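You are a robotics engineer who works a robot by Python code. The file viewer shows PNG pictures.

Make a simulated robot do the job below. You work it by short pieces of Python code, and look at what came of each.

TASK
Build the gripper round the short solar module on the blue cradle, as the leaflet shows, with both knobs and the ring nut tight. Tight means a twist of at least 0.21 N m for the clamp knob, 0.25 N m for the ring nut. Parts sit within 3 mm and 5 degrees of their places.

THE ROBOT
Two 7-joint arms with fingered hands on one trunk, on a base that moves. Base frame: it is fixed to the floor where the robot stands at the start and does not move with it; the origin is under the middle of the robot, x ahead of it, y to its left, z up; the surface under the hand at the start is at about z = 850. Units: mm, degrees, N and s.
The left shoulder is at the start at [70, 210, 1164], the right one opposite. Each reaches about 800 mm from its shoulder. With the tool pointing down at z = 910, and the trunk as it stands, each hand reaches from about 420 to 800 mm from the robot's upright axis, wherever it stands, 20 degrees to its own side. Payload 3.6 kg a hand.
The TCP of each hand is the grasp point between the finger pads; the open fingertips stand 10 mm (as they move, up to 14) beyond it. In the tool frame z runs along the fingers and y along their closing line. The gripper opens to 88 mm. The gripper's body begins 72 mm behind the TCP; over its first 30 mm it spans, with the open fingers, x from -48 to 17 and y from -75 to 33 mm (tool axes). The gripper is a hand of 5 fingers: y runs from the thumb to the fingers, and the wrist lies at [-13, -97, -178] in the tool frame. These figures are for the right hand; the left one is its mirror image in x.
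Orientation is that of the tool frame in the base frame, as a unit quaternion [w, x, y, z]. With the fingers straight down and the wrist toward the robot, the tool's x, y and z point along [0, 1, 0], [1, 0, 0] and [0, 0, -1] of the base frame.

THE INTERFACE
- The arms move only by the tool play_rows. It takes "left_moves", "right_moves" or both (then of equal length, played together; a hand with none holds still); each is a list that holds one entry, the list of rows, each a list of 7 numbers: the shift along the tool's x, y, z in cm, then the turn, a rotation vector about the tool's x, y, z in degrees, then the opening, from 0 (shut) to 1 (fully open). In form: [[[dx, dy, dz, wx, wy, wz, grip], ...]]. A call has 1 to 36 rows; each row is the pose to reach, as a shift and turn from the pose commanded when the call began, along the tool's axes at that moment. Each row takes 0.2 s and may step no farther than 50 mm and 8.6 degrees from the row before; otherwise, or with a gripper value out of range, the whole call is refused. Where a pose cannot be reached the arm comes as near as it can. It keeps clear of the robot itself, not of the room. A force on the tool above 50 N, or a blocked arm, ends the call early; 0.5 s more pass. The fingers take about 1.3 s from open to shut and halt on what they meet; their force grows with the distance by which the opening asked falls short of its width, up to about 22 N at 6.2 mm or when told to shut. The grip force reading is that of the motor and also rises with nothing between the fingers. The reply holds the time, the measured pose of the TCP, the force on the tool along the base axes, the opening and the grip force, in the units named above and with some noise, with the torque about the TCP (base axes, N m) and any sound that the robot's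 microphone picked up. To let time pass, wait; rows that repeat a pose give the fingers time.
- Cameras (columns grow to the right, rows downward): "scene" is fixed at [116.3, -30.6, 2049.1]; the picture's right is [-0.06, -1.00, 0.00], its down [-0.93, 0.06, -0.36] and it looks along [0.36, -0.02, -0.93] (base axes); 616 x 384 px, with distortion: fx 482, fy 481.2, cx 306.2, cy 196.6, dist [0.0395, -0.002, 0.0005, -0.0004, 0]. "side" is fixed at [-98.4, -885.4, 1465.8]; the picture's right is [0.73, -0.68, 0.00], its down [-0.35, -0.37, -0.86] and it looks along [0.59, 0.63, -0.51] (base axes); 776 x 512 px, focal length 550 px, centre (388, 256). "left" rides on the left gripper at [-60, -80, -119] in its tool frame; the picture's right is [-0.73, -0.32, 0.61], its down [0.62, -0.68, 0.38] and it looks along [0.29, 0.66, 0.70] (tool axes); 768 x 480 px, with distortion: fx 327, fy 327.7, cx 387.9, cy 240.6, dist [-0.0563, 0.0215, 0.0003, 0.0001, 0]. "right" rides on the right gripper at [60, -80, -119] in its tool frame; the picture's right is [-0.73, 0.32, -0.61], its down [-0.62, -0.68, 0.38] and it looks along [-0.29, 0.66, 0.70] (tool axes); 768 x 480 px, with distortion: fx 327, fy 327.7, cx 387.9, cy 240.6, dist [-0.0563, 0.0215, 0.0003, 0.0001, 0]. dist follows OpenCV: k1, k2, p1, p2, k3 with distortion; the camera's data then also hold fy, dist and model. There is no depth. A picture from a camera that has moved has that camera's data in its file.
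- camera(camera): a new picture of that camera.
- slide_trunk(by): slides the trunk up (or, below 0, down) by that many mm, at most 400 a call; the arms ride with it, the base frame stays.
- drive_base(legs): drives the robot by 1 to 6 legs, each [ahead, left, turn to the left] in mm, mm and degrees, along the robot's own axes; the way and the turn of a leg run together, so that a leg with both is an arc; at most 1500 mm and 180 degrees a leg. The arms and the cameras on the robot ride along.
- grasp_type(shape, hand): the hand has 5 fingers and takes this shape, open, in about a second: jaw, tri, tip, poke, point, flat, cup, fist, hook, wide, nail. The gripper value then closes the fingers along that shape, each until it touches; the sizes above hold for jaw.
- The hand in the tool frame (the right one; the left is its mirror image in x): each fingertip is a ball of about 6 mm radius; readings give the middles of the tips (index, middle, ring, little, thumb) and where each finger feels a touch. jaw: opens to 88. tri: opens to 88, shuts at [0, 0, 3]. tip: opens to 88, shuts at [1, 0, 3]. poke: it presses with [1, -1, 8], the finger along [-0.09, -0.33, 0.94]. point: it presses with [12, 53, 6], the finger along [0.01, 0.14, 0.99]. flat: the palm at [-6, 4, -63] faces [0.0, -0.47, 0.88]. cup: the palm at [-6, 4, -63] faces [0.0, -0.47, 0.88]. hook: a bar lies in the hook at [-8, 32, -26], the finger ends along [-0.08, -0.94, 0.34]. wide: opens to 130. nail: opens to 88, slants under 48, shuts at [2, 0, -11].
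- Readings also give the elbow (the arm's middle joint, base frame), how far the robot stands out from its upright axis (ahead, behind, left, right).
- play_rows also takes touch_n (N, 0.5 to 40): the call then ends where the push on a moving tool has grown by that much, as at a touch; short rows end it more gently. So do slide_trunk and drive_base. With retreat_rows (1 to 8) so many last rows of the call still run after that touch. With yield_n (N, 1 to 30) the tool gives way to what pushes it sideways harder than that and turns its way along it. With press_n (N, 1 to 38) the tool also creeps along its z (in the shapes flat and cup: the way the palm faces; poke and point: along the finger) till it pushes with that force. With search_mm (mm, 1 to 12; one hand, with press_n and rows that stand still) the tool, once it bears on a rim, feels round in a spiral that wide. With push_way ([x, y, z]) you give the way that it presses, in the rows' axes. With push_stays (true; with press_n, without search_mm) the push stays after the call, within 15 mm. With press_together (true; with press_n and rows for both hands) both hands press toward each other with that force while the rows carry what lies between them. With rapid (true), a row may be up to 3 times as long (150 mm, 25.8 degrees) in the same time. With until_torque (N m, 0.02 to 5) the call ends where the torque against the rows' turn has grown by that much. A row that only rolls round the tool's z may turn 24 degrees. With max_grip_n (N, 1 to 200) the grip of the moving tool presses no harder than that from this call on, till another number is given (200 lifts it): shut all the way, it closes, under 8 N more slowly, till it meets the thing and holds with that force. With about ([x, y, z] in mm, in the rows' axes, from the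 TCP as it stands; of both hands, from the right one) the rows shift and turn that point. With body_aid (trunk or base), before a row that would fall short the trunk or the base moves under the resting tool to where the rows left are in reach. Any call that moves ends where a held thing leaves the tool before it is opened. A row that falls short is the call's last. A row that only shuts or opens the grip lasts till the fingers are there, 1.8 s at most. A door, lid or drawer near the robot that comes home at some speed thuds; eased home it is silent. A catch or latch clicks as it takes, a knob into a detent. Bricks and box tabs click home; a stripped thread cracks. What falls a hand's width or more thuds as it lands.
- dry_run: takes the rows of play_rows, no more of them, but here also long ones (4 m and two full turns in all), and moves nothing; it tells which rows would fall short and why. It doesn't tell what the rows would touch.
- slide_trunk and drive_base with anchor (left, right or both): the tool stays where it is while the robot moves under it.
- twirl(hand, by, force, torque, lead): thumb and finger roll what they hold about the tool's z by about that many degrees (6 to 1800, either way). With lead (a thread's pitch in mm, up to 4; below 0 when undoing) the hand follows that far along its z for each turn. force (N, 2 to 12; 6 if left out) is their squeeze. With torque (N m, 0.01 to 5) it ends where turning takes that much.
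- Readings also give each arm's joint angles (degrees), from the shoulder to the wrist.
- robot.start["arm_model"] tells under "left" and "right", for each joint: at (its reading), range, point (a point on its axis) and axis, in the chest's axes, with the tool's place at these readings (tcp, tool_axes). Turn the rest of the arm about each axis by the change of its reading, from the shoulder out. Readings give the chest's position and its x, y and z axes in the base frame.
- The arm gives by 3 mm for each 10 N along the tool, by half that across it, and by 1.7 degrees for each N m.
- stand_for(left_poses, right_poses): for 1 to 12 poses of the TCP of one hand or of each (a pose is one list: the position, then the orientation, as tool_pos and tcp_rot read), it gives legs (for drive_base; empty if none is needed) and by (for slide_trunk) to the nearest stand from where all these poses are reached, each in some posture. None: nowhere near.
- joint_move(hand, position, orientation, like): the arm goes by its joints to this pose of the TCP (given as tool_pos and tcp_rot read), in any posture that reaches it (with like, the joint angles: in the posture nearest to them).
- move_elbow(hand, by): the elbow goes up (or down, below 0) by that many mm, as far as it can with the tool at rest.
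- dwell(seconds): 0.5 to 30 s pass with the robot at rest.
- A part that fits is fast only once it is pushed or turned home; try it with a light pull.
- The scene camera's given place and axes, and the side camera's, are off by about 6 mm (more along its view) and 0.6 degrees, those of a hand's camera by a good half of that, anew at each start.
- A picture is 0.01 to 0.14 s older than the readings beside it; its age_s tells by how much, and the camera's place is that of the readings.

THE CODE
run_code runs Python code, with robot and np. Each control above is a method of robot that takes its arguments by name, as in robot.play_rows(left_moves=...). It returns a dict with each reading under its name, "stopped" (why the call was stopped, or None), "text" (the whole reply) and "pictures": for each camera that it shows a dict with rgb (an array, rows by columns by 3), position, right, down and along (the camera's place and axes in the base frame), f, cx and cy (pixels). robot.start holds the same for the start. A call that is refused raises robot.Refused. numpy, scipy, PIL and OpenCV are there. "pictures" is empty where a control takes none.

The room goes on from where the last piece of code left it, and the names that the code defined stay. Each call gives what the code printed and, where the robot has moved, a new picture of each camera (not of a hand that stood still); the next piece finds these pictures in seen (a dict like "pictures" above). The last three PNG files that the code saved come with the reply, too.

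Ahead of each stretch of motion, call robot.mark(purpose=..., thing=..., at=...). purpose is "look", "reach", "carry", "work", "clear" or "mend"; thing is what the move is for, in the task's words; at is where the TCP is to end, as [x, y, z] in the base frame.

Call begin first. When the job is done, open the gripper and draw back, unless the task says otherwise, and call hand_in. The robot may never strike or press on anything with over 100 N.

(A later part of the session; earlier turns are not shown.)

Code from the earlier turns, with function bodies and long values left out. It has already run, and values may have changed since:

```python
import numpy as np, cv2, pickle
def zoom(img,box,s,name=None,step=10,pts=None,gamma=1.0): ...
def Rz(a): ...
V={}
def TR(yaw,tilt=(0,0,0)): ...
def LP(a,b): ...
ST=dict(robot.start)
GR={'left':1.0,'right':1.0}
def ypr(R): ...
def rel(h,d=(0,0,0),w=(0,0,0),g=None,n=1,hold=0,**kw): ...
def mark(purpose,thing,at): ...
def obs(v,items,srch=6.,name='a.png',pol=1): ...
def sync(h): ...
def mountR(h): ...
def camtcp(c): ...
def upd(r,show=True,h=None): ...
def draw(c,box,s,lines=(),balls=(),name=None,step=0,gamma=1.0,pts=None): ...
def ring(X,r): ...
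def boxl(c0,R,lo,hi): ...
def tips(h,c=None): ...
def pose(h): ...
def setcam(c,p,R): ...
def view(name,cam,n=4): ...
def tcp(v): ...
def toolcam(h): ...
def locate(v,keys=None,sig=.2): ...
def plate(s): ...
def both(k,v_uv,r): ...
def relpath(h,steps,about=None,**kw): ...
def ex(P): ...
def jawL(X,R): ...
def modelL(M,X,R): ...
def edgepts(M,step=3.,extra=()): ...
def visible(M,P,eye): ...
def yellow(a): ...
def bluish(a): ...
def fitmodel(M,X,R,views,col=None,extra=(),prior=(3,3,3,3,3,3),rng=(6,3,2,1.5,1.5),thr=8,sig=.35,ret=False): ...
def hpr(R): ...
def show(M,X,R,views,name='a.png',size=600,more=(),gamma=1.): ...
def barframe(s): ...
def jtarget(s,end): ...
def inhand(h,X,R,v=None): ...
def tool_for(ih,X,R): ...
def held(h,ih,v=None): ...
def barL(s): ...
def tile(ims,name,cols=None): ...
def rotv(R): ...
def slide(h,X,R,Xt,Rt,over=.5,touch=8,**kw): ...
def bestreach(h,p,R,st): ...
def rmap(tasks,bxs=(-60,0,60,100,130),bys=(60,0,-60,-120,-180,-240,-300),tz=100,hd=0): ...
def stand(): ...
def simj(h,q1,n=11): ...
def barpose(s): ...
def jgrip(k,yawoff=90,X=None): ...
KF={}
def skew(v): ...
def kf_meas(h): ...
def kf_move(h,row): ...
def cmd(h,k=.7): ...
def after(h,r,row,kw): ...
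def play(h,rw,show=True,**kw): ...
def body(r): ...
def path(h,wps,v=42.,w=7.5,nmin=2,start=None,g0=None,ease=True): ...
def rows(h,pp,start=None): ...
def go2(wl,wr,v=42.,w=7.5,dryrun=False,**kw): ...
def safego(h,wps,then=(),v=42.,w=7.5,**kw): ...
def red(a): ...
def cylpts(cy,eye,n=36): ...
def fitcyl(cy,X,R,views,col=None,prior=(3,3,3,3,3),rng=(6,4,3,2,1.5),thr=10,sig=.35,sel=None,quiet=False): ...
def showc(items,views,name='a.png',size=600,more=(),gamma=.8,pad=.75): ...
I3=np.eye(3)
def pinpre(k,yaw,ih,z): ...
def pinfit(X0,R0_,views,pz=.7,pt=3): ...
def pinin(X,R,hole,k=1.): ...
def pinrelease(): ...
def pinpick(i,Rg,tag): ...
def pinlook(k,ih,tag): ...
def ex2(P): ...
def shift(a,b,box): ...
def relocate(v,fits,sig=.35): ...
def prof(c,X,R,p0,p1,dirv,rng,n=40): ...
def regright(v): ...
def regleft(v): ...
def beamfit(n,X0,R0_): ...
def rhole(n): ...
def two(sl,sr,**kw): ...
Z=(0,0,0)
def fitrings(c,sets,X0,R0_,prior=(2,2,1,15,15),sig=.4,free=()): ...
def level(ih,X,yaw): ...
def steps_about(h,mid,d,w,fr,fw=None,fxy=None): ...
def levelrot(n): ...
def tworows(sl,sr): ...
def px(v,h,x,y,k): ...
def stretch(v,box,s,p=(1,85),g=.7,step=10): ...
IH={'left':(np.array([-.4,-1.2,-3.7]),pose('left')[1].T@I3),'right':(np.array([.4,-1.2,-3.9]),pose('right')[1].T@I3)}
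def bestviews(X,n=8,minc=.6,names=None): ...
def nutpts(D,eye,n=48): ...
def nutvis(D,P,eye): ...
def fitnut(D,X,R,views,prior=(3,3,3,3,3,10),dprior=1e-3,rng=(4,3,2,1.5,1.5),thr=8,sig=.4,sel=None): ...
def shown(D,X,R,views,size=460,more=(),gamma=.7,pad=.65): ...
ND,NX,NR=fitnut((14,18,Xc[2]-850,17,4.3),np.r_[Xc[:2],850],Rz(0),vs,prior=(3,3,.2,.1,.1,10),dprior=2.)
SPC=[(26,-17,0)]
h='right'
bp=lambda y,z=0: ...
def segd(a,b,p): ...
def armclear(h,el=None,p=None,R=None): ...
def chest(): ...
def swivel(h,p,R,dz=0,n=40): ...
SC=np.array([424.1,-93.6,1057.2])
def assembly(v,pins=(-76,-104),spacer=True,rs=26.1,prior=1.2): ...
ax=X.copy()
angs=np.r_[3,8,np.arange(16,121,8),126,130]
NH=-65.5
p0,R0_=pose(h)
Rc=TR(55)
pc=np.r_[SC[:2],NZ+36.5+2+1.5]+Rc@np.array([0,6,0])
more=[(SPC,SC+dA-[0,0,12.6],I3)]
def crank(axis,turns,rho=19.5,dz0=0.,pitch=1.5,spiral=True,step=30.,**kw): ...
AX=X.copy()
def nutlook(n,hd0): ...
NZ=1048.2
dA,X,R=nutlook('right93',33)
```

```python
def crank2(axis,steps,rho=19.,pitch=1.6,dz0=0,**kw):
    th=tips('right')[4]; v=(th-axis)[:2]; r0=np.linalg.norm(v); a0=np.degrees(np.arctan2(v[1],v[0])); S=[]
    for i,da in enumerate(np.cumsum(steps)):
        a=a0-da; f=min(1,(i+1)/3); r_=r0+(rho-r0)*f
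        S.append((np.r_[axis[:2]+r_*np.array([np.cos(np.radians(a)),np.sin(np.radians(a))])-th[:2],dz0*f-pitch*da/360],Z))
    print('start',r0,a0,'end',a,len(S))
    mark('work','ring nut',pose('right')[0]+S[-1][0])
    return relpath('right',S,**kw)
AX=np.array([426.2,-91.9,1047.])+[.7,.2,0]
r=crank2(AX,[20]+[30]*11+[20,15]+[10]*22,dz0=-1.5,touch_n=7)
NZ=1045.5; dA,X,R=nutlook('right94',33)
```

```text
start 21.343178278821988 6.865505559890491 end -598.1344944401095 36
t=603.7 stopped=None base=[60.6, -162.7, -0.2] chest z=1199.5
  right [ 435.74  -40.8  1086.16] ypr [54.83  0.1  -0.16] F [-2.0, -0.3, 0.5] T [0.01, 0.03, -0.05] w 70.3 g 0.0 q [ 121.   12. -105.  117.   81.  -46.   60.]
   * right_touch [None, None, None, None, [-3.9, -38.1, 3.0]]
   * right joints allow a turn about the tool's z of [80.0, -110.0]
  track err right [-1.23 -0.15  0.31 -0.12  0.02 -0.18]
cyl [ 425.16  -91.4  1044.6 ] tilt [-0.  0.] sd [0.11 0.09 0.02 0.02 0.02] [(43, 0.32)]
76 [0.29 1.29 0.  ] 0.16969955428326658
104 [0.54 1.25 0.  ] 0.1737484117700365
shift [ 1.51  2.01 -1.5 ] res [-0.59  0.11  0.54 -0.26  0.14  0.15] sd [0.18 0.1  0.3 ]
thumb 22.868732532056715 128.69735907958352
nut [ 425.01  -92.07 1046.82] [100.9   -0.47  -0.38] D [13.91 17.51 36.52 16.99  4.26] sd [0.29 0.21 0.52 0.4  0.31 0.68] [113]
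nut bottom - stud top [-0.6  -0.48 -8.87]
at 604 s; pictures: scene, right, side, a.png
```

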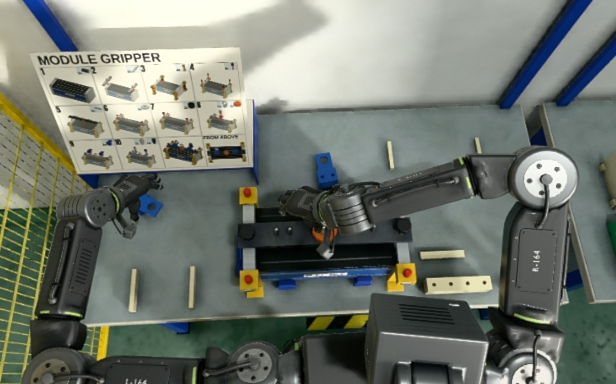

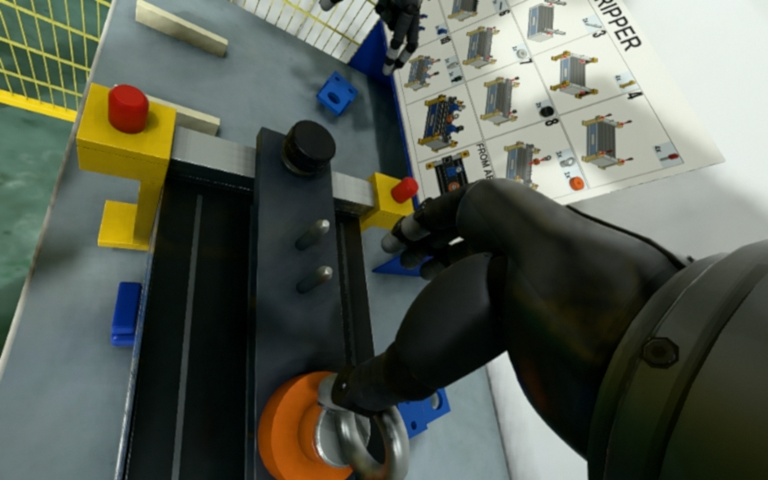

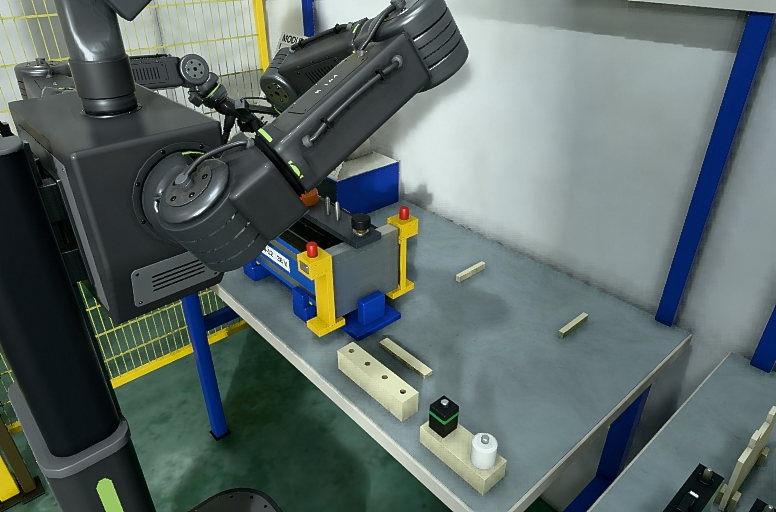

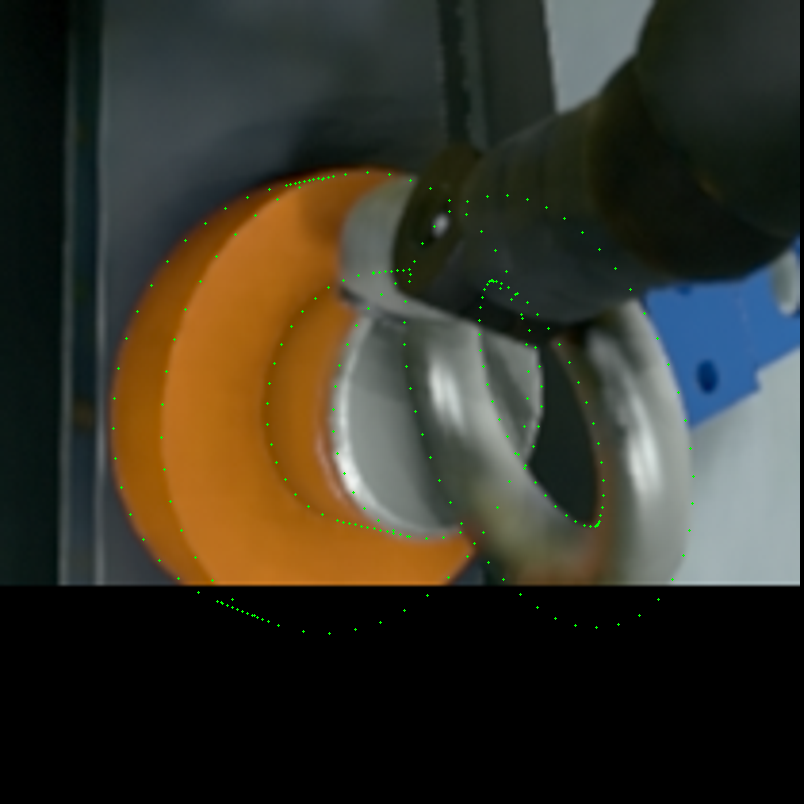

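```python
AX=np.array([425.6,-91.8,1047.])
r=crank2(AX,[10]*36,rho=20.,touch_n=6)
NZ=1045.; dA,X,R=nutlook('right95',31)
```

```text
start 23.026316277747053 128.3554734740722 end -231.6445265259278 36
t=611.7 stopped=None base=[60.6, -162.7, -0.2] chest z=1199.5
  right [ 438.93  -42.76 1084.57] ypr [54.84  0.07 -0.14] F [-2.6, -0.9, -1.1] T [0.0, -0.02, -0.06] w 69.2 g 0.2 q [ 121.   12. -105.  117.   81.  -46.   60.]
   * right_touch [None, None, None, None, [-3.4, -37.5, 2.1]]
   * right joints allow a turn about the tool's z of [80.0, -100.0]
  track err right [ 0.46  0.28  0.26 -0.06  0.01 -0.13]
cyl [ 425.1   -91.47 1044.6 ] tilt [-0.  0.] sd [0.11 0.09 0.02 0.02 0.02] [(42, 0.23)]
76 [0.32 1.26 0.  ] 0.1696000901352656
104 [0.56 1.22 0.  ] 0.17160667658194462
shift [ 1.43  1.96 -1.41] res [-0.52  0.1   0.49 -0.24  0.11  0.13] sd [0.17 0.1  0.29]
thumb 20.624014977882076 125.67764152869155
nut [ 424.44  -91.88 1045.82] [91.35 -0.64 -0.15] D [13.91 17.51 36.52 16.99  4.26] sd [0.27 0.19 0.6  0.34 0.34 0.72] [108]
nut bottom - stud top [-1.09 -0.24 -9.97]
at 612 s; pictures: scene, right, side, a.png
```

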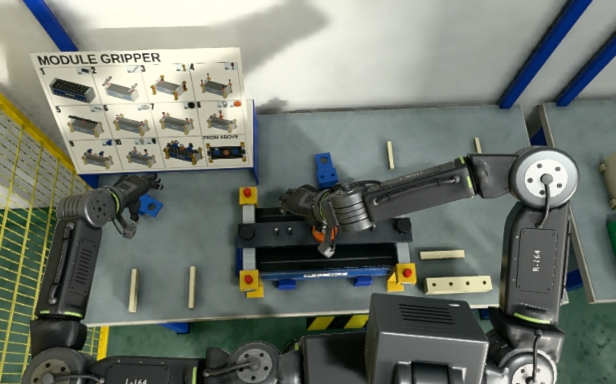

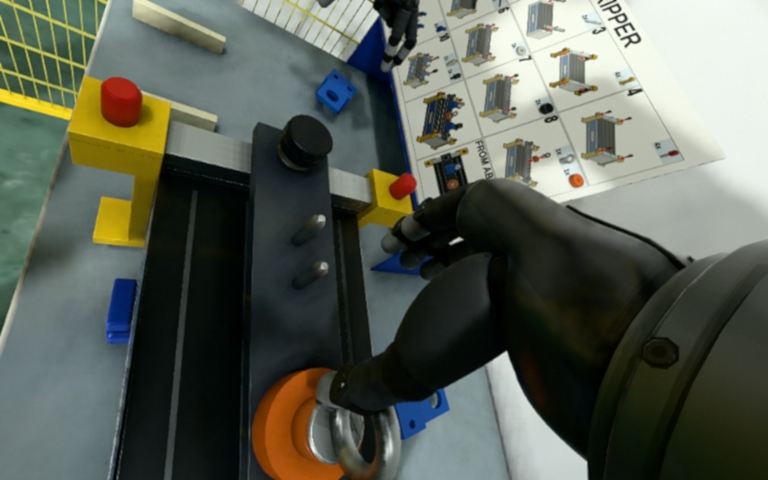

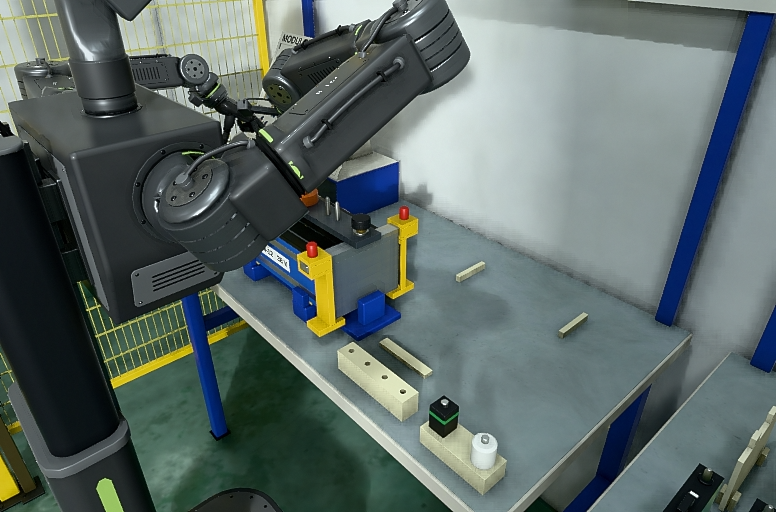

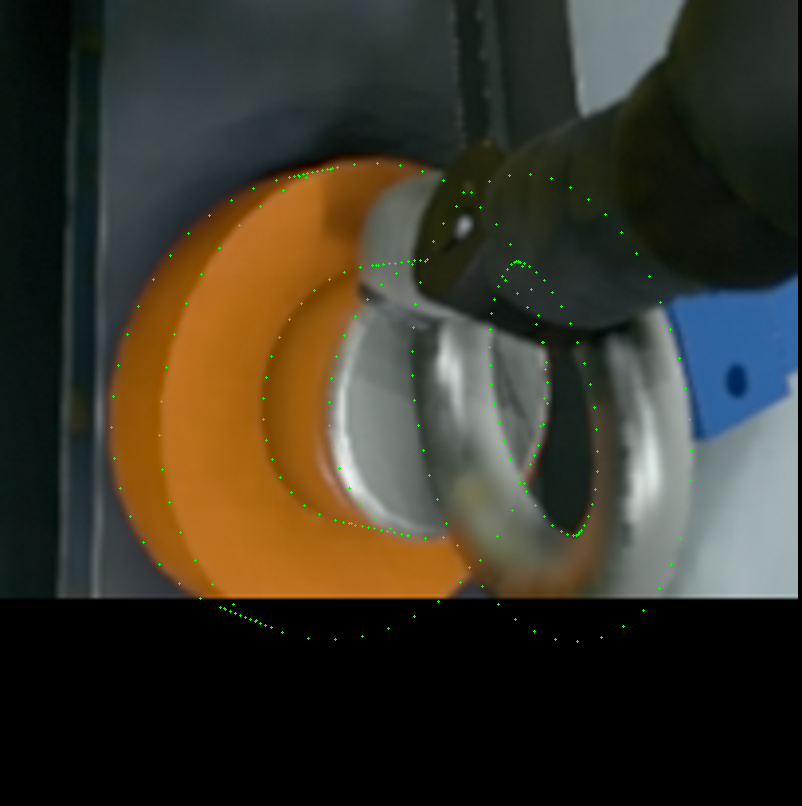

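```python
AX=np.array([425.2,-92.0,1046.])
r=crank2(AX,[10]*36,rho=20.,pitch=1.25,touch_n=6)
NZ=1044.6; dA,X,R=nutlook('right96',31)
```

```text
start 20.732404850530337 124.35405587015542 end -235.64594412984457 36
t=614.1 stopped=stopped in row 9 (right hand): the force on the tool changed by as much as was asked; the commanded pose now lies on the row's line, as far along as the tool got base=[60.6, -162.7, -0.2] chest z=1198.7
  right [ 461.13  -41.78 1083.37] ypr [54.5   0.12 -0.15] F [-5.1, 4.7, -0.8] T [0.01, -0.02, -0.33] w 70.1 g 0.0 q [ 119.   12. -106.  113.   82.  -46.   55.]
   * right_touch [None, None, None, None, [-2.5, -47.0, 2.3]]
   * right joints allow a turn about the tool's z of [80.0, -100.0]
   * stopped in row 9 (right hand) the force on the tool changed by as much as was asked; the commanded pose now lies on the row's line, as far along as the tool got
cyl [ 425.24  -92.22 1044.6 ] tilt [-0.  0.] sd [0.09 0.08 0.02 0.02 0.02] [(42, 0.19)]
76 [0.3  0.39 0.  ] 0.14126177192204273
104 [0.43 0.19 0.  ] 0.18182214586160292
shift [ 1.4   1.19 -1.81] res [-0.91  0.08  0.68 -0.2   0.37  0.12] sd [0.12 0.09 0.27]
thumb 21.28126353183452 59.32268056837764
nut [ 424.41  -92.69 1045.28] [28.59 -0.06  0.03] D [13.91 17.51 36.52 16.99  4.26] sd [0.2  0.1  0.61 0.25 0.35 0.41] [106]
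nut bottom - stud top [ -1.09  -0.27 -10.11]
at 614 s; pictures: scene, right, side, a.png
```

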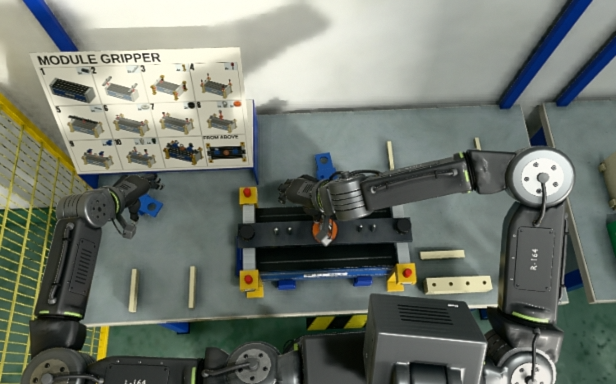

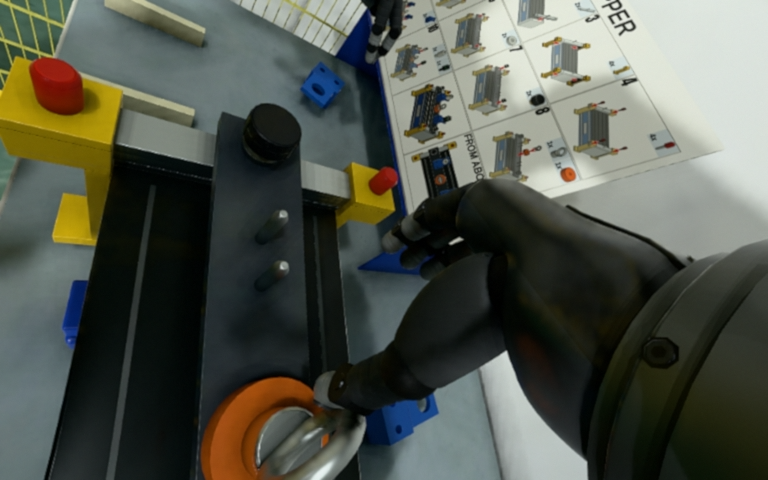

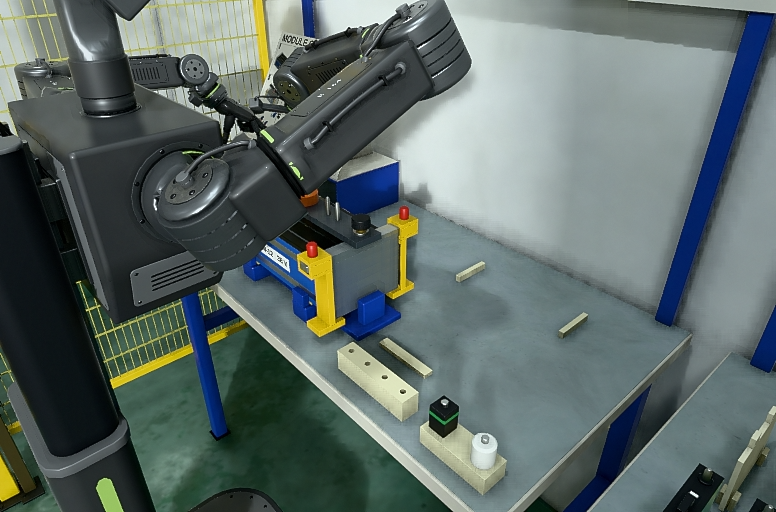

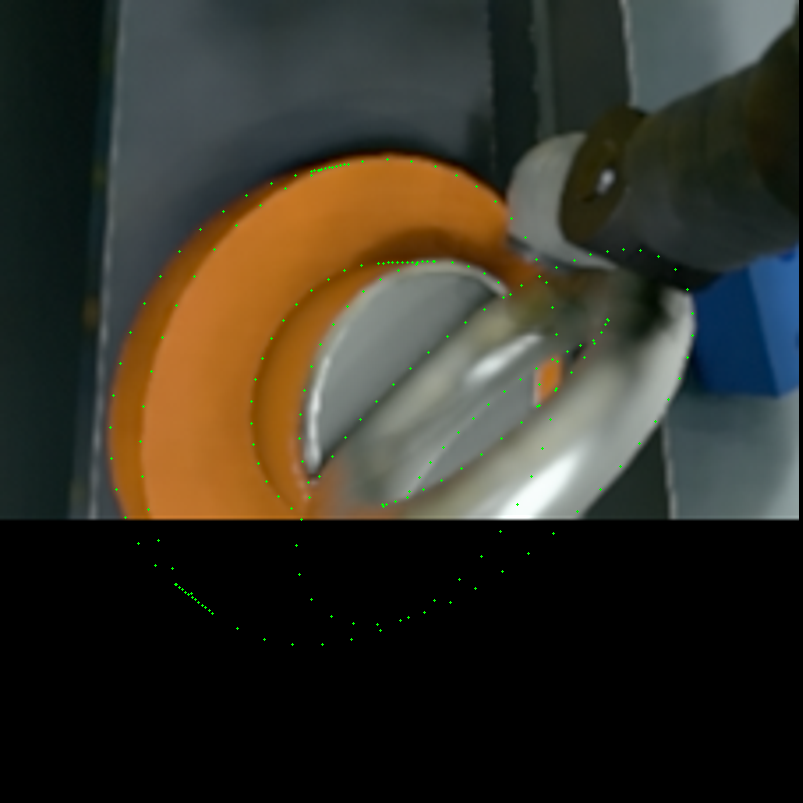

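```python
NH=28.6; p0,R0_=pose(h); Rn=TR(114); AXB=np.array([424.6,-92.8,1044.9])
gN=AXB-Rn@np.array([-2.5,-1.,14.6])
mark('reach','ring nut',gN)
safego(h,[(p0+[-2,4,8],R0_,.8),(p0+[-8,-4,38],TR(66),.75),(gN+[0,0,62],TR(104),.6),(gN+[0,0,36],Rn,.52)],then=[(gN,Rn,.5),(gN,TR(70),.5)],v=25,w=8)
view('right97','right',8); dA=assembly('right97')
_,X,R=fitnut(ND,np.r_[SC[:2],1044.9]+dA*[1,1,0],Rz(NH),['right97'],prior=(.7,.7,1,.7,.7,5),rng=(4,3,2,1.5)); p,Rt=tcp('right97'); print(Rt.T@(X-p))
tile(shown(ND,X,R,['right97'],size=800,more=[(SPC,SC+dA-[0,0,12.6],I3)]),'a.png')
```

```text
t=616.9 stopped=None base=[60.6, -162.7, -0.2] chest z=1199.2
  right [ 423.49  -95.43 1095.98] ypr [114.61  -0.21  -0.11] F [-0.3, 0.3, 0.6] T [0.03, 0.02, 0.0] w 45.4 g 0.1 q [100.  23. -87. 108. 120. -61. -34.]
   * right joints allow a turn about the tool's z of [160.0, -50.0]
  track err right [ 1.35 -2.31  0.48  0.24 -0.02  0.61]
cyl [ 426.24  -92.76 1044.6 ] tilt [-0. -0.] sd [0.09 0.12 0.02 0.02 0.02] [(56, 0.23)]
-76 [ 1.22 -0.14  0.  ] 0.2112560019151778
-104 [-0.59  2.5   0.  ] 0.26167491642824753
shift [ 1.15  1.95 -4.83] res [-3.49 -0.89  2.37 -4.22  0.13  3.97] sd [0.08 0.06 0.32]
nut [ 425.63  -93.24 1045.19] [29.18  0.1   0.16] D [13.91 17.51 36.52 16.99  4.26] sd [0.17 0.3  0.55 0.36 0.32 0.59] [139]
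[-2.76  0.91 50.8 ]
at 617 s; pictures: scene, right, side, a.png
```

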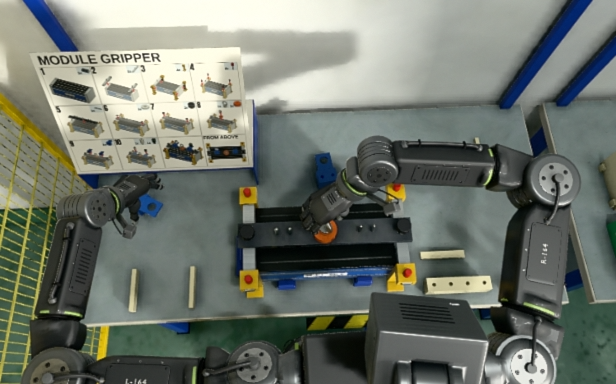

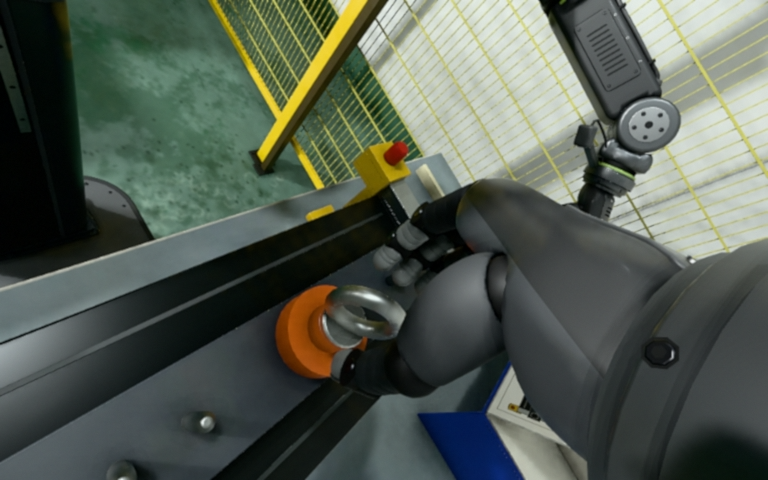

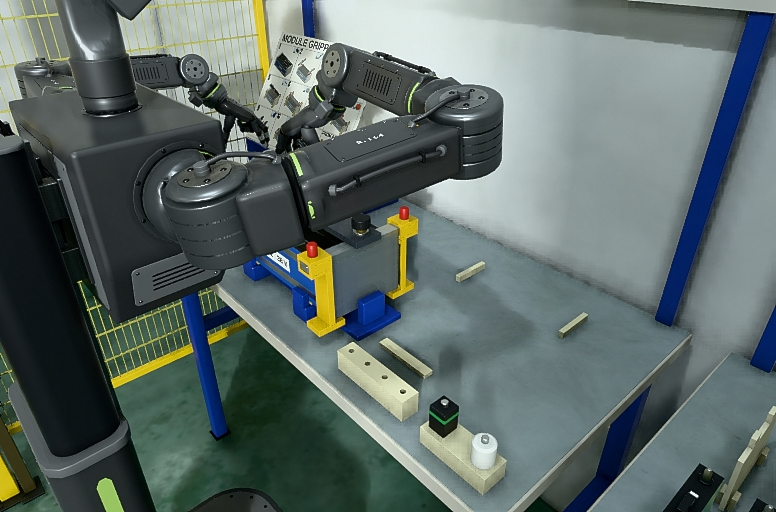

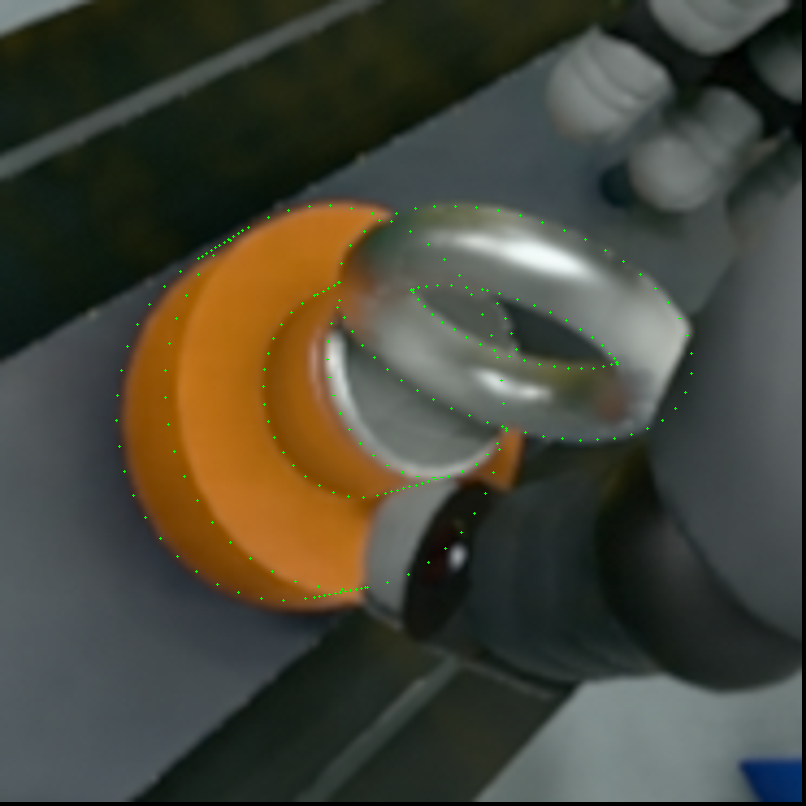

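```python
d=pose(h)[1]@np.array([-.3,1.6,36.2])
relpath(h,[(d*[min(1,f*2),min(1,f*2),f],Z,.48) for f in(.1,.3,.55,.78,.93,1.)],touch_n=5)
view('right98','right',6)
_,X2,R2=fitnut(ND,X,R,['right98'],prior=(1.5,1.5,.7,.7,.7,2),sel=lambda P:P[:,2]<40,rng=(4,3,2,1.5)); p,Rt=tcp('right98'); e=Rt.T@(X2-p); print(e)
d=Rt@np.array([np.clip(e[0]+2.5,-1.5,1.5),np.clip(e[1]+.8,-1.5,1.5),0])
relpath(h,[(d,Z,.42),(d,Z,0.),(d,Z,0.),(d,Z,0.)],max_grip_n=200); print(ST['right_fingertips'])
view('right99','right',6)
_,X2,R2=fitnut(ND,X2,R2,['right99'],prior=(1.5,1.5,.7,.7,.7,2),sel=lambda P:P[:,2]<40,rng=(4,3,2,1.5)); p,Rt=tcp('right99'); print(Rt.T@(X2-p))
tile(shown(ND,X2,R2,['right99'],size=800),'a.png')
```

```text
t=618.9 stopped=None base=[60.6, -162.7, -0.2] chest z=1199.2
  right [ 423.7   -92.4  1059.82] ypr [114.55  -0.2   -0.15] F [-0.5, 0.0, -0.2] T [0.02, 0.04, 0.03] w 42.0 g 0.0 q [ 96.  23. -90. 109. 116. -59. -34.]
   * right joints allow a turn about the tool's z of [160.0, -60.0]
  track err right [ 1.12  0.35  0.32  0.12 -0.05  0.23]
nut [ 425.74  -92.52 1045.82] [29.78 -0.26  0.3 ] D [13.91 17.51 36.52 16.99  4.26] sd [0.17 0.36 0.52 0.47 0.33 1.09] [94]
[-1.77 -1.   14.  ]
t=621.5 stopped=None base=[60.6, -162.7, -0.2] chest z=1200.4
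  right [ 422.26  -94.35 1059.8 ] ypr [114.53  -0.23  -0.06] F [-2.5, -1.7, -0.1] T [0.02, 0.04, -0.06] w 16.9 g 22.1 q [ 96.  23. -90. 109. 116. -59. -34.]
   * right_mean force [-1.66, -1.3, 0.24]
   * right_touch [[4.0, 11.1, 2.9], [-7.7, 14.1, 2.8], None, None, [0.4, -13.3, 2.1]]
   * right joints allow a turn about the tool's z of [160.0, -60.0]
  track err right [ 0.21 -0.98  0.2   0.06  0.07  0.12]
[[6.7, 13.1, 3.0], [-8.5, 16.0, 4.2], [-23.1, 8.5, 0.5], [-35.8, 11.4, -9.9], [2.6, -16.7, 2.4]]
nut [ 426.02  -93.58 1045.73] [29.51 -0.25  0.27] D [13.91 17.51 36.52 16.99  4.26] sd [0.18 0.48 0.61 0.54 0.39 1.01] [59]
[-3.72 -0.92 14.07]
at 622 s; pictures: scene, right, side, a.png
```

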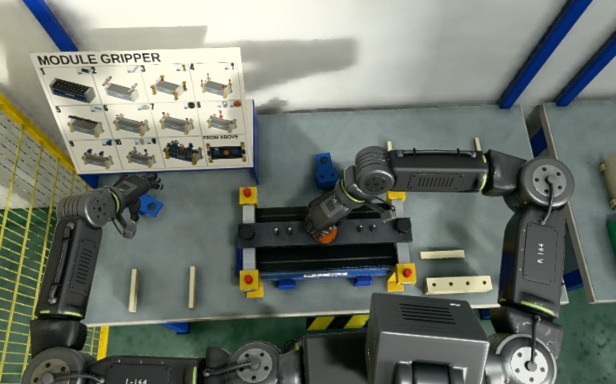

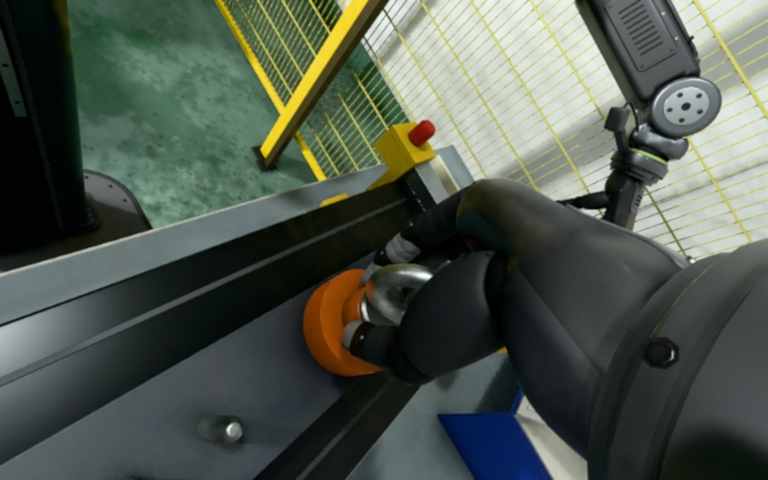

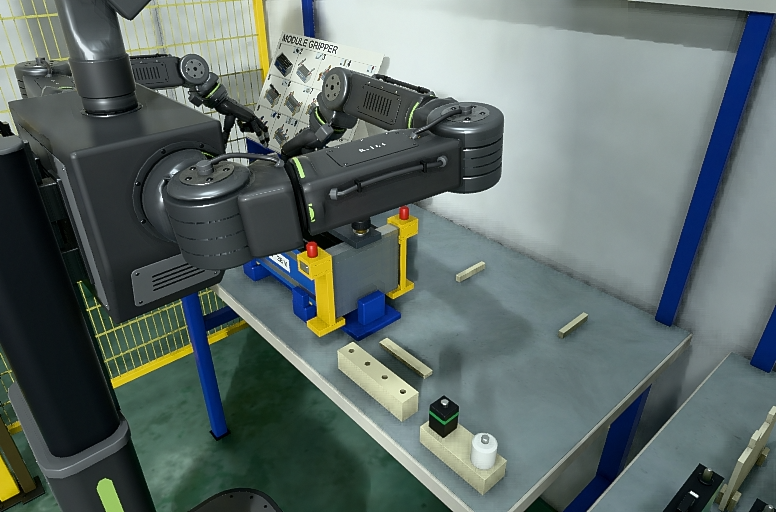

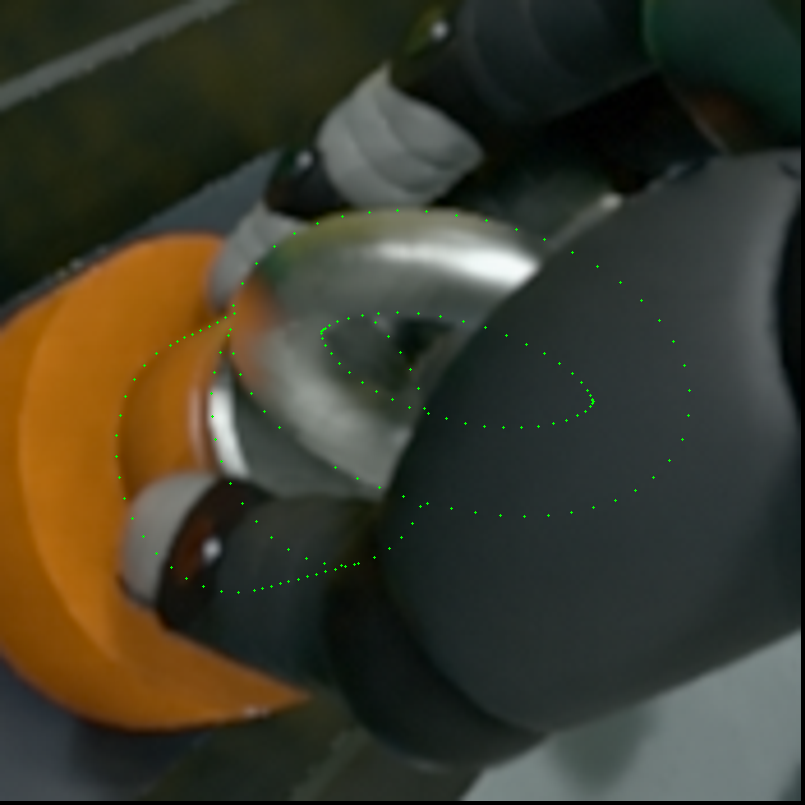

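```python
mark('work','ring nut',pose(h)[0])
rw=[[0,0,0,0,0,1.5*k,0.] for k in range(1,35)]
r=play(h,rw,until_torque=0.41,about=[-3.,-.8,0]); print(ST['right_fingertips'])
view('right100','right',8)
for hd in(ypr(pose(h)[1])[0]-85,ypr(pose(h)[1])[0]-70):
    _,X3,R3=fitnut(ND,X2,Rz(hd),['right100'],prior=(1.5,1.5,.7,.7,.7,10),sel=lambda P:P[:,2]<40,rng=(6,4,3,2,1.5))
tile(shown(ND,X3,R3,['right100'],size=800),'a.png')
```

```text
t=631.4 stopped=None base=[60.6, -162.7, -0.2] chest z=1199.4
  right [ 417.08  -87.49 1059.7 ] ypr [64.18 -0.27  0.34] F [-14.5, 8.1, -1.0] T [0.19, -0.01, 0.21] w 11.5 g 22.3 q [ 111.   23. -102.  126.   76.  -47.   49.]
   * right_touch [[3.3, 6.2, 2.5], [-8.3, 13.0, 4.3], [-20.9, 7.3, -0.4], None, [1.0, -11.4, 0.4]]
   * right joints allow a turn about the tool's z of [110.0, -110.0]
  track err right [-3.24  4.69  0.06  0.2   0.19  0.73]
[[6.4, 6.1, 2.3], [-6.7, 16.1, 4.1], [-23.0, 10.2, 0.0], [-35.3, 6.1, -10.2], [2.0, -13.0, 2.4]]
nut [ 425.34  -93.69 1045.69] [-20.21  -0.1   -0.26] D [13.91 17.51 36.52 16.99  4.26] sd [0.48 0.26 0.62 0.65 0.55 1.77] [44]
nut [ 424.71  -93.62 1045.57] [-5.27 -0.12 -0.24] D [13.91 17.51 36.52 16.99  4.26] sd [0.45 0.26 0.64 0.63 0.57 1.43] [47]
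at 631 s; pictures: scene, right, side, a.png
```

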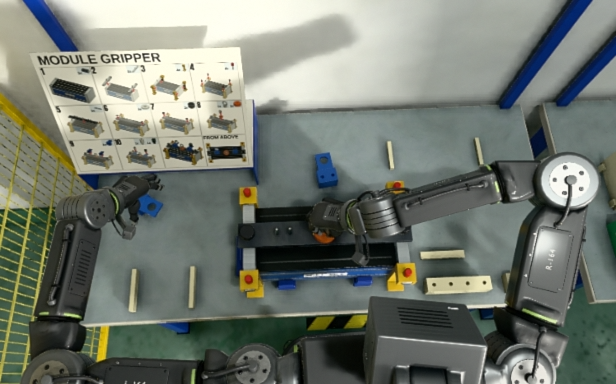

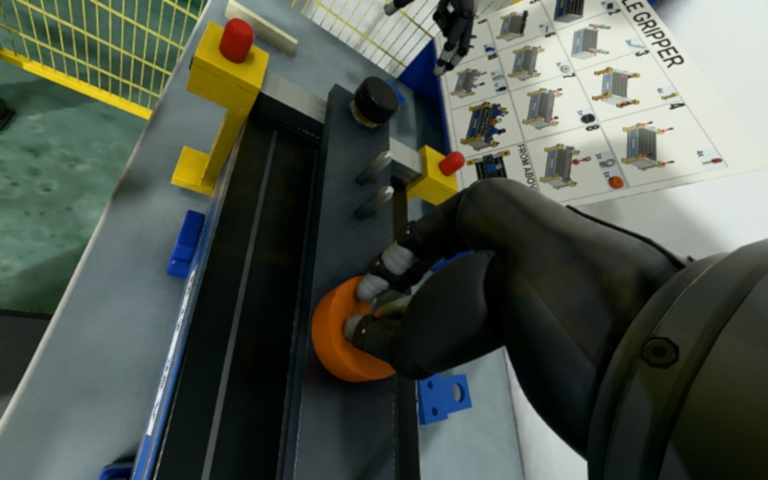

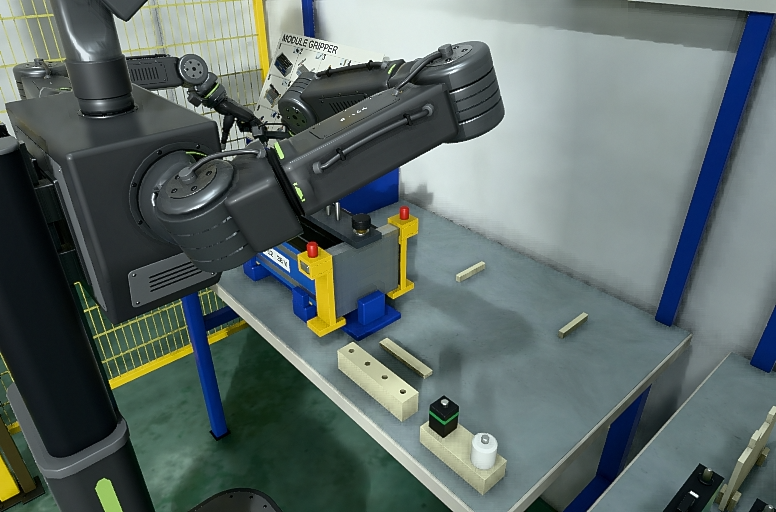

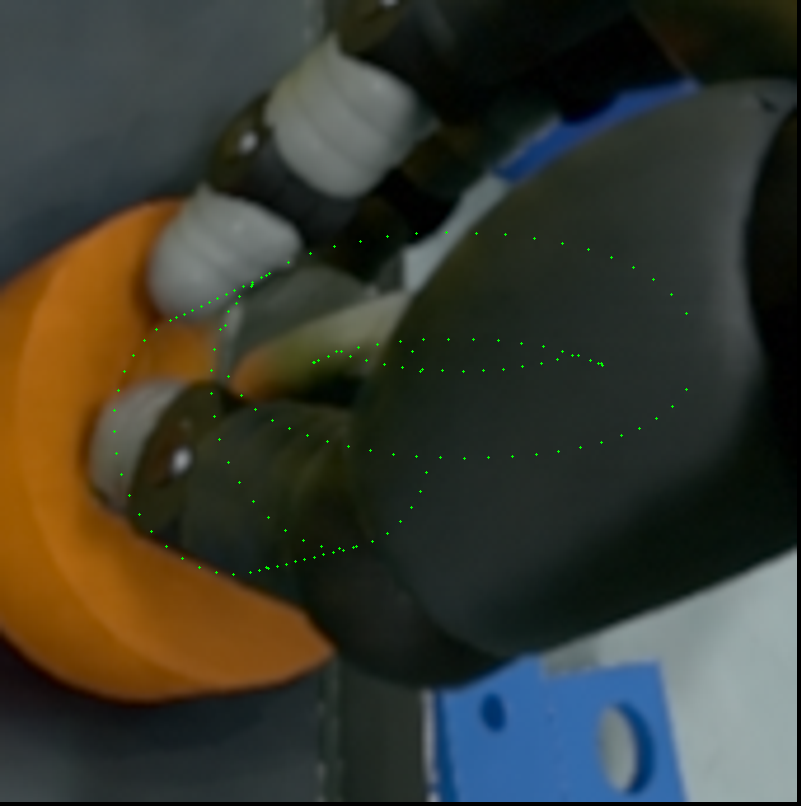

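```python
mark('mend','ring nut',pose(h)[0]+[4,-4,52])
rel(h,g=.72)
p0,R0_=pose(h)
safego(h,[(p0+[2,0,25],R0_,.72),(np.array([427.,-91,1116.]),TR(62),.9)],v=22,touch_n=5)
upd(robot.grasp_type(shape='tri',hand='right'),show=False); GR['right']=1.; print(ST['right_fingertips'])
view('right101','right',8); view('scene101','scene',8); dA=assembly('right101',pins=(76,104))
res=[]
for hd in(25,15,5):
    res.append(fitnut(ND,np.r_[SC[:2],1045.3]+dA*[1,1,0],Rz(hd),['right101'],prior=(.7,.7,1,.7,.7,8),rng=(5,3,2,1.5)))
_,X,R=res[1]
tile(shown(ND,X,R,['right101'],size=800,more=[(SPC,SC+dA*[1,1,0]-[0,0,12.6],I3)])+[zoom(V['scene78'],(225,170,425,310),2.6,step=0),zoom(V['scene101'],(225,170,425,310),2.6,step=0)],'a.png')
```

```text
t=634.3 stopped=None base=[60.6, -162.7, -0.2] chest z=1199.1
  right [ 416.21  -86.05 1059.24] ypr [64.63 -0.49  0.75] F [-0.2, 0.2, 1.6] T [0.01, 0.03, 0.03] w 61.0 g 0.0 q [ 111.   23. -102.  127.   76.  -47.   49.]
   * right_mean force [-2.28, 0.34, 0.42]
   * right joints allow a turn about the tool's z of [100.0, -110.0]
  (off the aim by [-5.46  6.16 -0.91  0.53  0.41  0.99] )
  track err right [-5.46  6.16 -0.91  0.53  0.41  0.99]
t=637.3 stopped=None base=[60.6, -162.7, -0.2] chest z=1199.1
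  right [ 432.83  -94.75 1116.64] ypr [60.9   0.1  -0.62] F [-0.4, 0.5, -0.1] T [0.01, -0.06, 0.05] w 76.1 g 0.1 q [117.  25. -96. 123.  88. -53.  44.]
   * right joints allow a turn about the tool's z of [110.0, -100.0]
  track err right [ 5.83 -3.75  0.78 -0.39 -0.49 -1.1 ]
[[7.5, 47.2, 2.8], [-6.6, 48.7, 2.8], [-21.6, -6.0, -40.9], [-29.7, -7.9, -46.5], [0.4, -51.4, 0.6]]
cyl [ 426.11  -92.37 1044.6 ] tilt [ 0. -0.] sd [0.12 0.09 0.02 0.02 0.02] [(69, 0.21)]
76 [1.06 0.24 0.  ] 0.17484661421744158
104 [1.3  0.25 0.  ] 0.25762389515731327
shift [ 2.22  1.48 -1.49] res [-0.69  0.06  0.58 -0.15  0.22  0.08] sd [0.23 0.25 0.45]
nut [ 425.45  -92.88 1045.17] [20.96  0.33 -0.02] D [13.91 17.51 36.52 16.99  4.26] sd [0.32 0.2  0.68 0.33 0.53 0.55] [110]
nut [ 425.39  -93.05 1045.47] [16.    0.11 -0.05] D [13.91 17.51 36.52 16.99  4.26] sd [0.33 0.18 0.67 0.28 0.55 0.5 ] [117]
nut [ 425.43  -93.04 1045.17] [ 6.8  -0.67 -0.25] D [13.91 17.51 36.52 16.99  4.26] sd [0.32 0.21 0.72 0.3  0.57 0.83] [100]
at 638 s; pictures: scene, right, side, a.png
```

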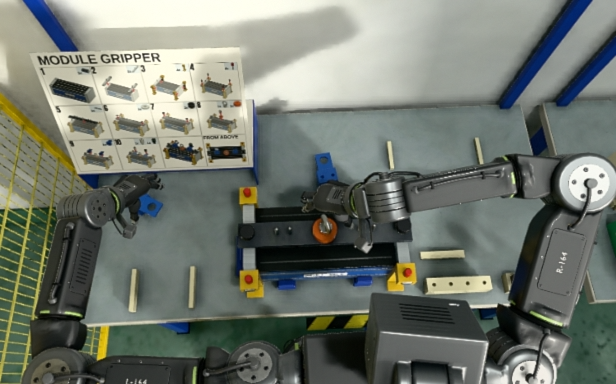

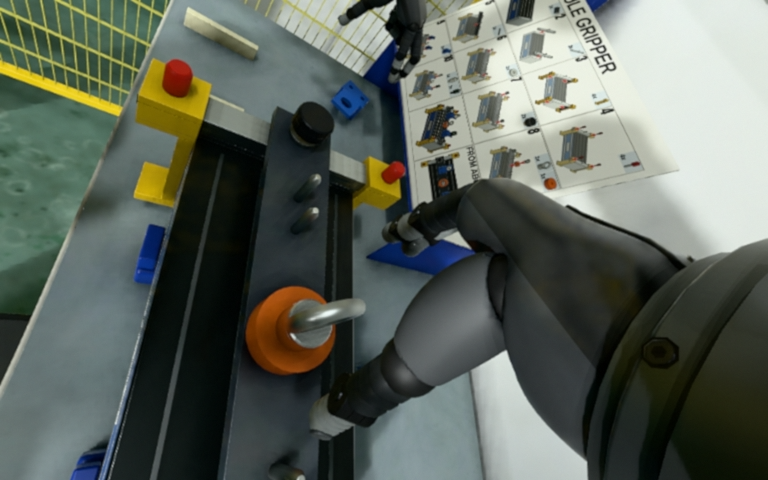

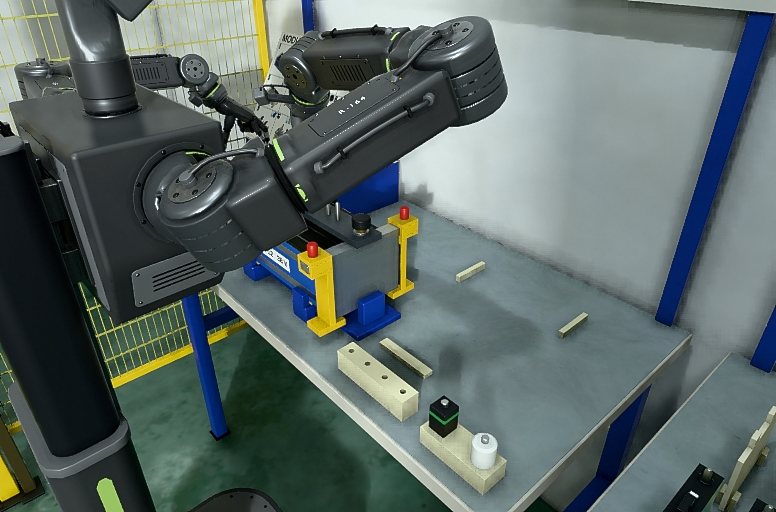

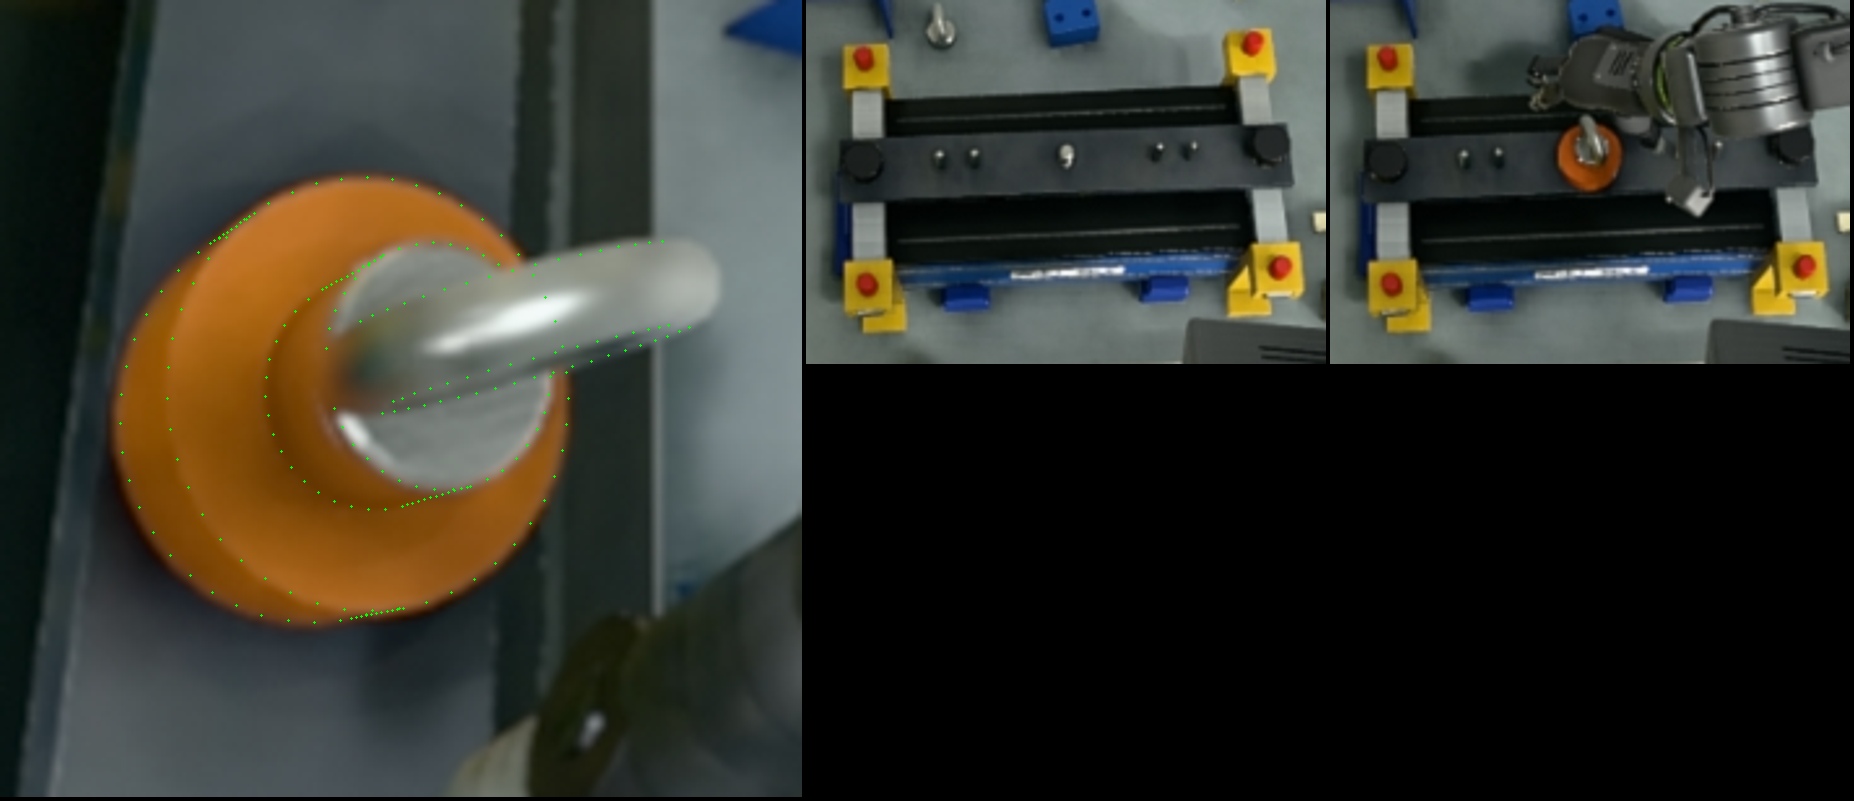

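```python
KF.pop(h,None); Rn=TR(71); axis=np.array([425.4,-93.05,1081.8]); gF=axis-Rn@np.array([-3.4,-.3,2.5])
mark('reach','ring nut',gF)
safego(h,[(gF+[0,0,27],Rn,.308)],then=[(gF,Rn,.308),(gF,TR(25),.308)],v=12,hold=1); print(ST['right_fingertips'])
view('right102','right',8)
_,X,R=fitnut(ND,X,Rz(16),['right102'],prior=(3,3,.5,.3,.3,2),rng=(8,5,3,2,1.5)); p,Rt=tcp('right102'); print(Rt.T@(X+[0,0,36.5]-p))
tile(shown(ND,X,R,['right102'],size=800,pad=.9),'a.png')
```

```text
t=640.2 stopped=None base=[60.6, -162.7, -0.2] chest z=1198.6
  right [ 421.26  -91.45 1112.08] ypr [70.92  0.21  0.1 ] F [-0.7, -0.4, -0.3] T [-0.01, 0.02, 0.0] w 24.7 g 0.1 q [114.  25. -95. 122.  94. -50.  31.]
   * right joints allow a turn about the tool's z of [120.0, -90.0]
  track err right [-1.03  0.21  0.78 -0.17  0.16 -0.08]
[[6.4, 15.9, 3.0], [-7.6, 16.5, 2.0], [-20.7, -5.5, -46.9], [-30.3, -6.4, -52.3], [0.8, -16.5, 2.3]]
nut [ 424.74  -92.55 1045.48] [16.37 -0.    0.03] D [13.91 17.51 36.52 16.99  4.26] sd [0.22 0.16 0.45 0.19 0.27 0.42] [116]
[-3.7   0.21 30.1 ]
at 640 s; pictures: scene, right, side, a.png
```

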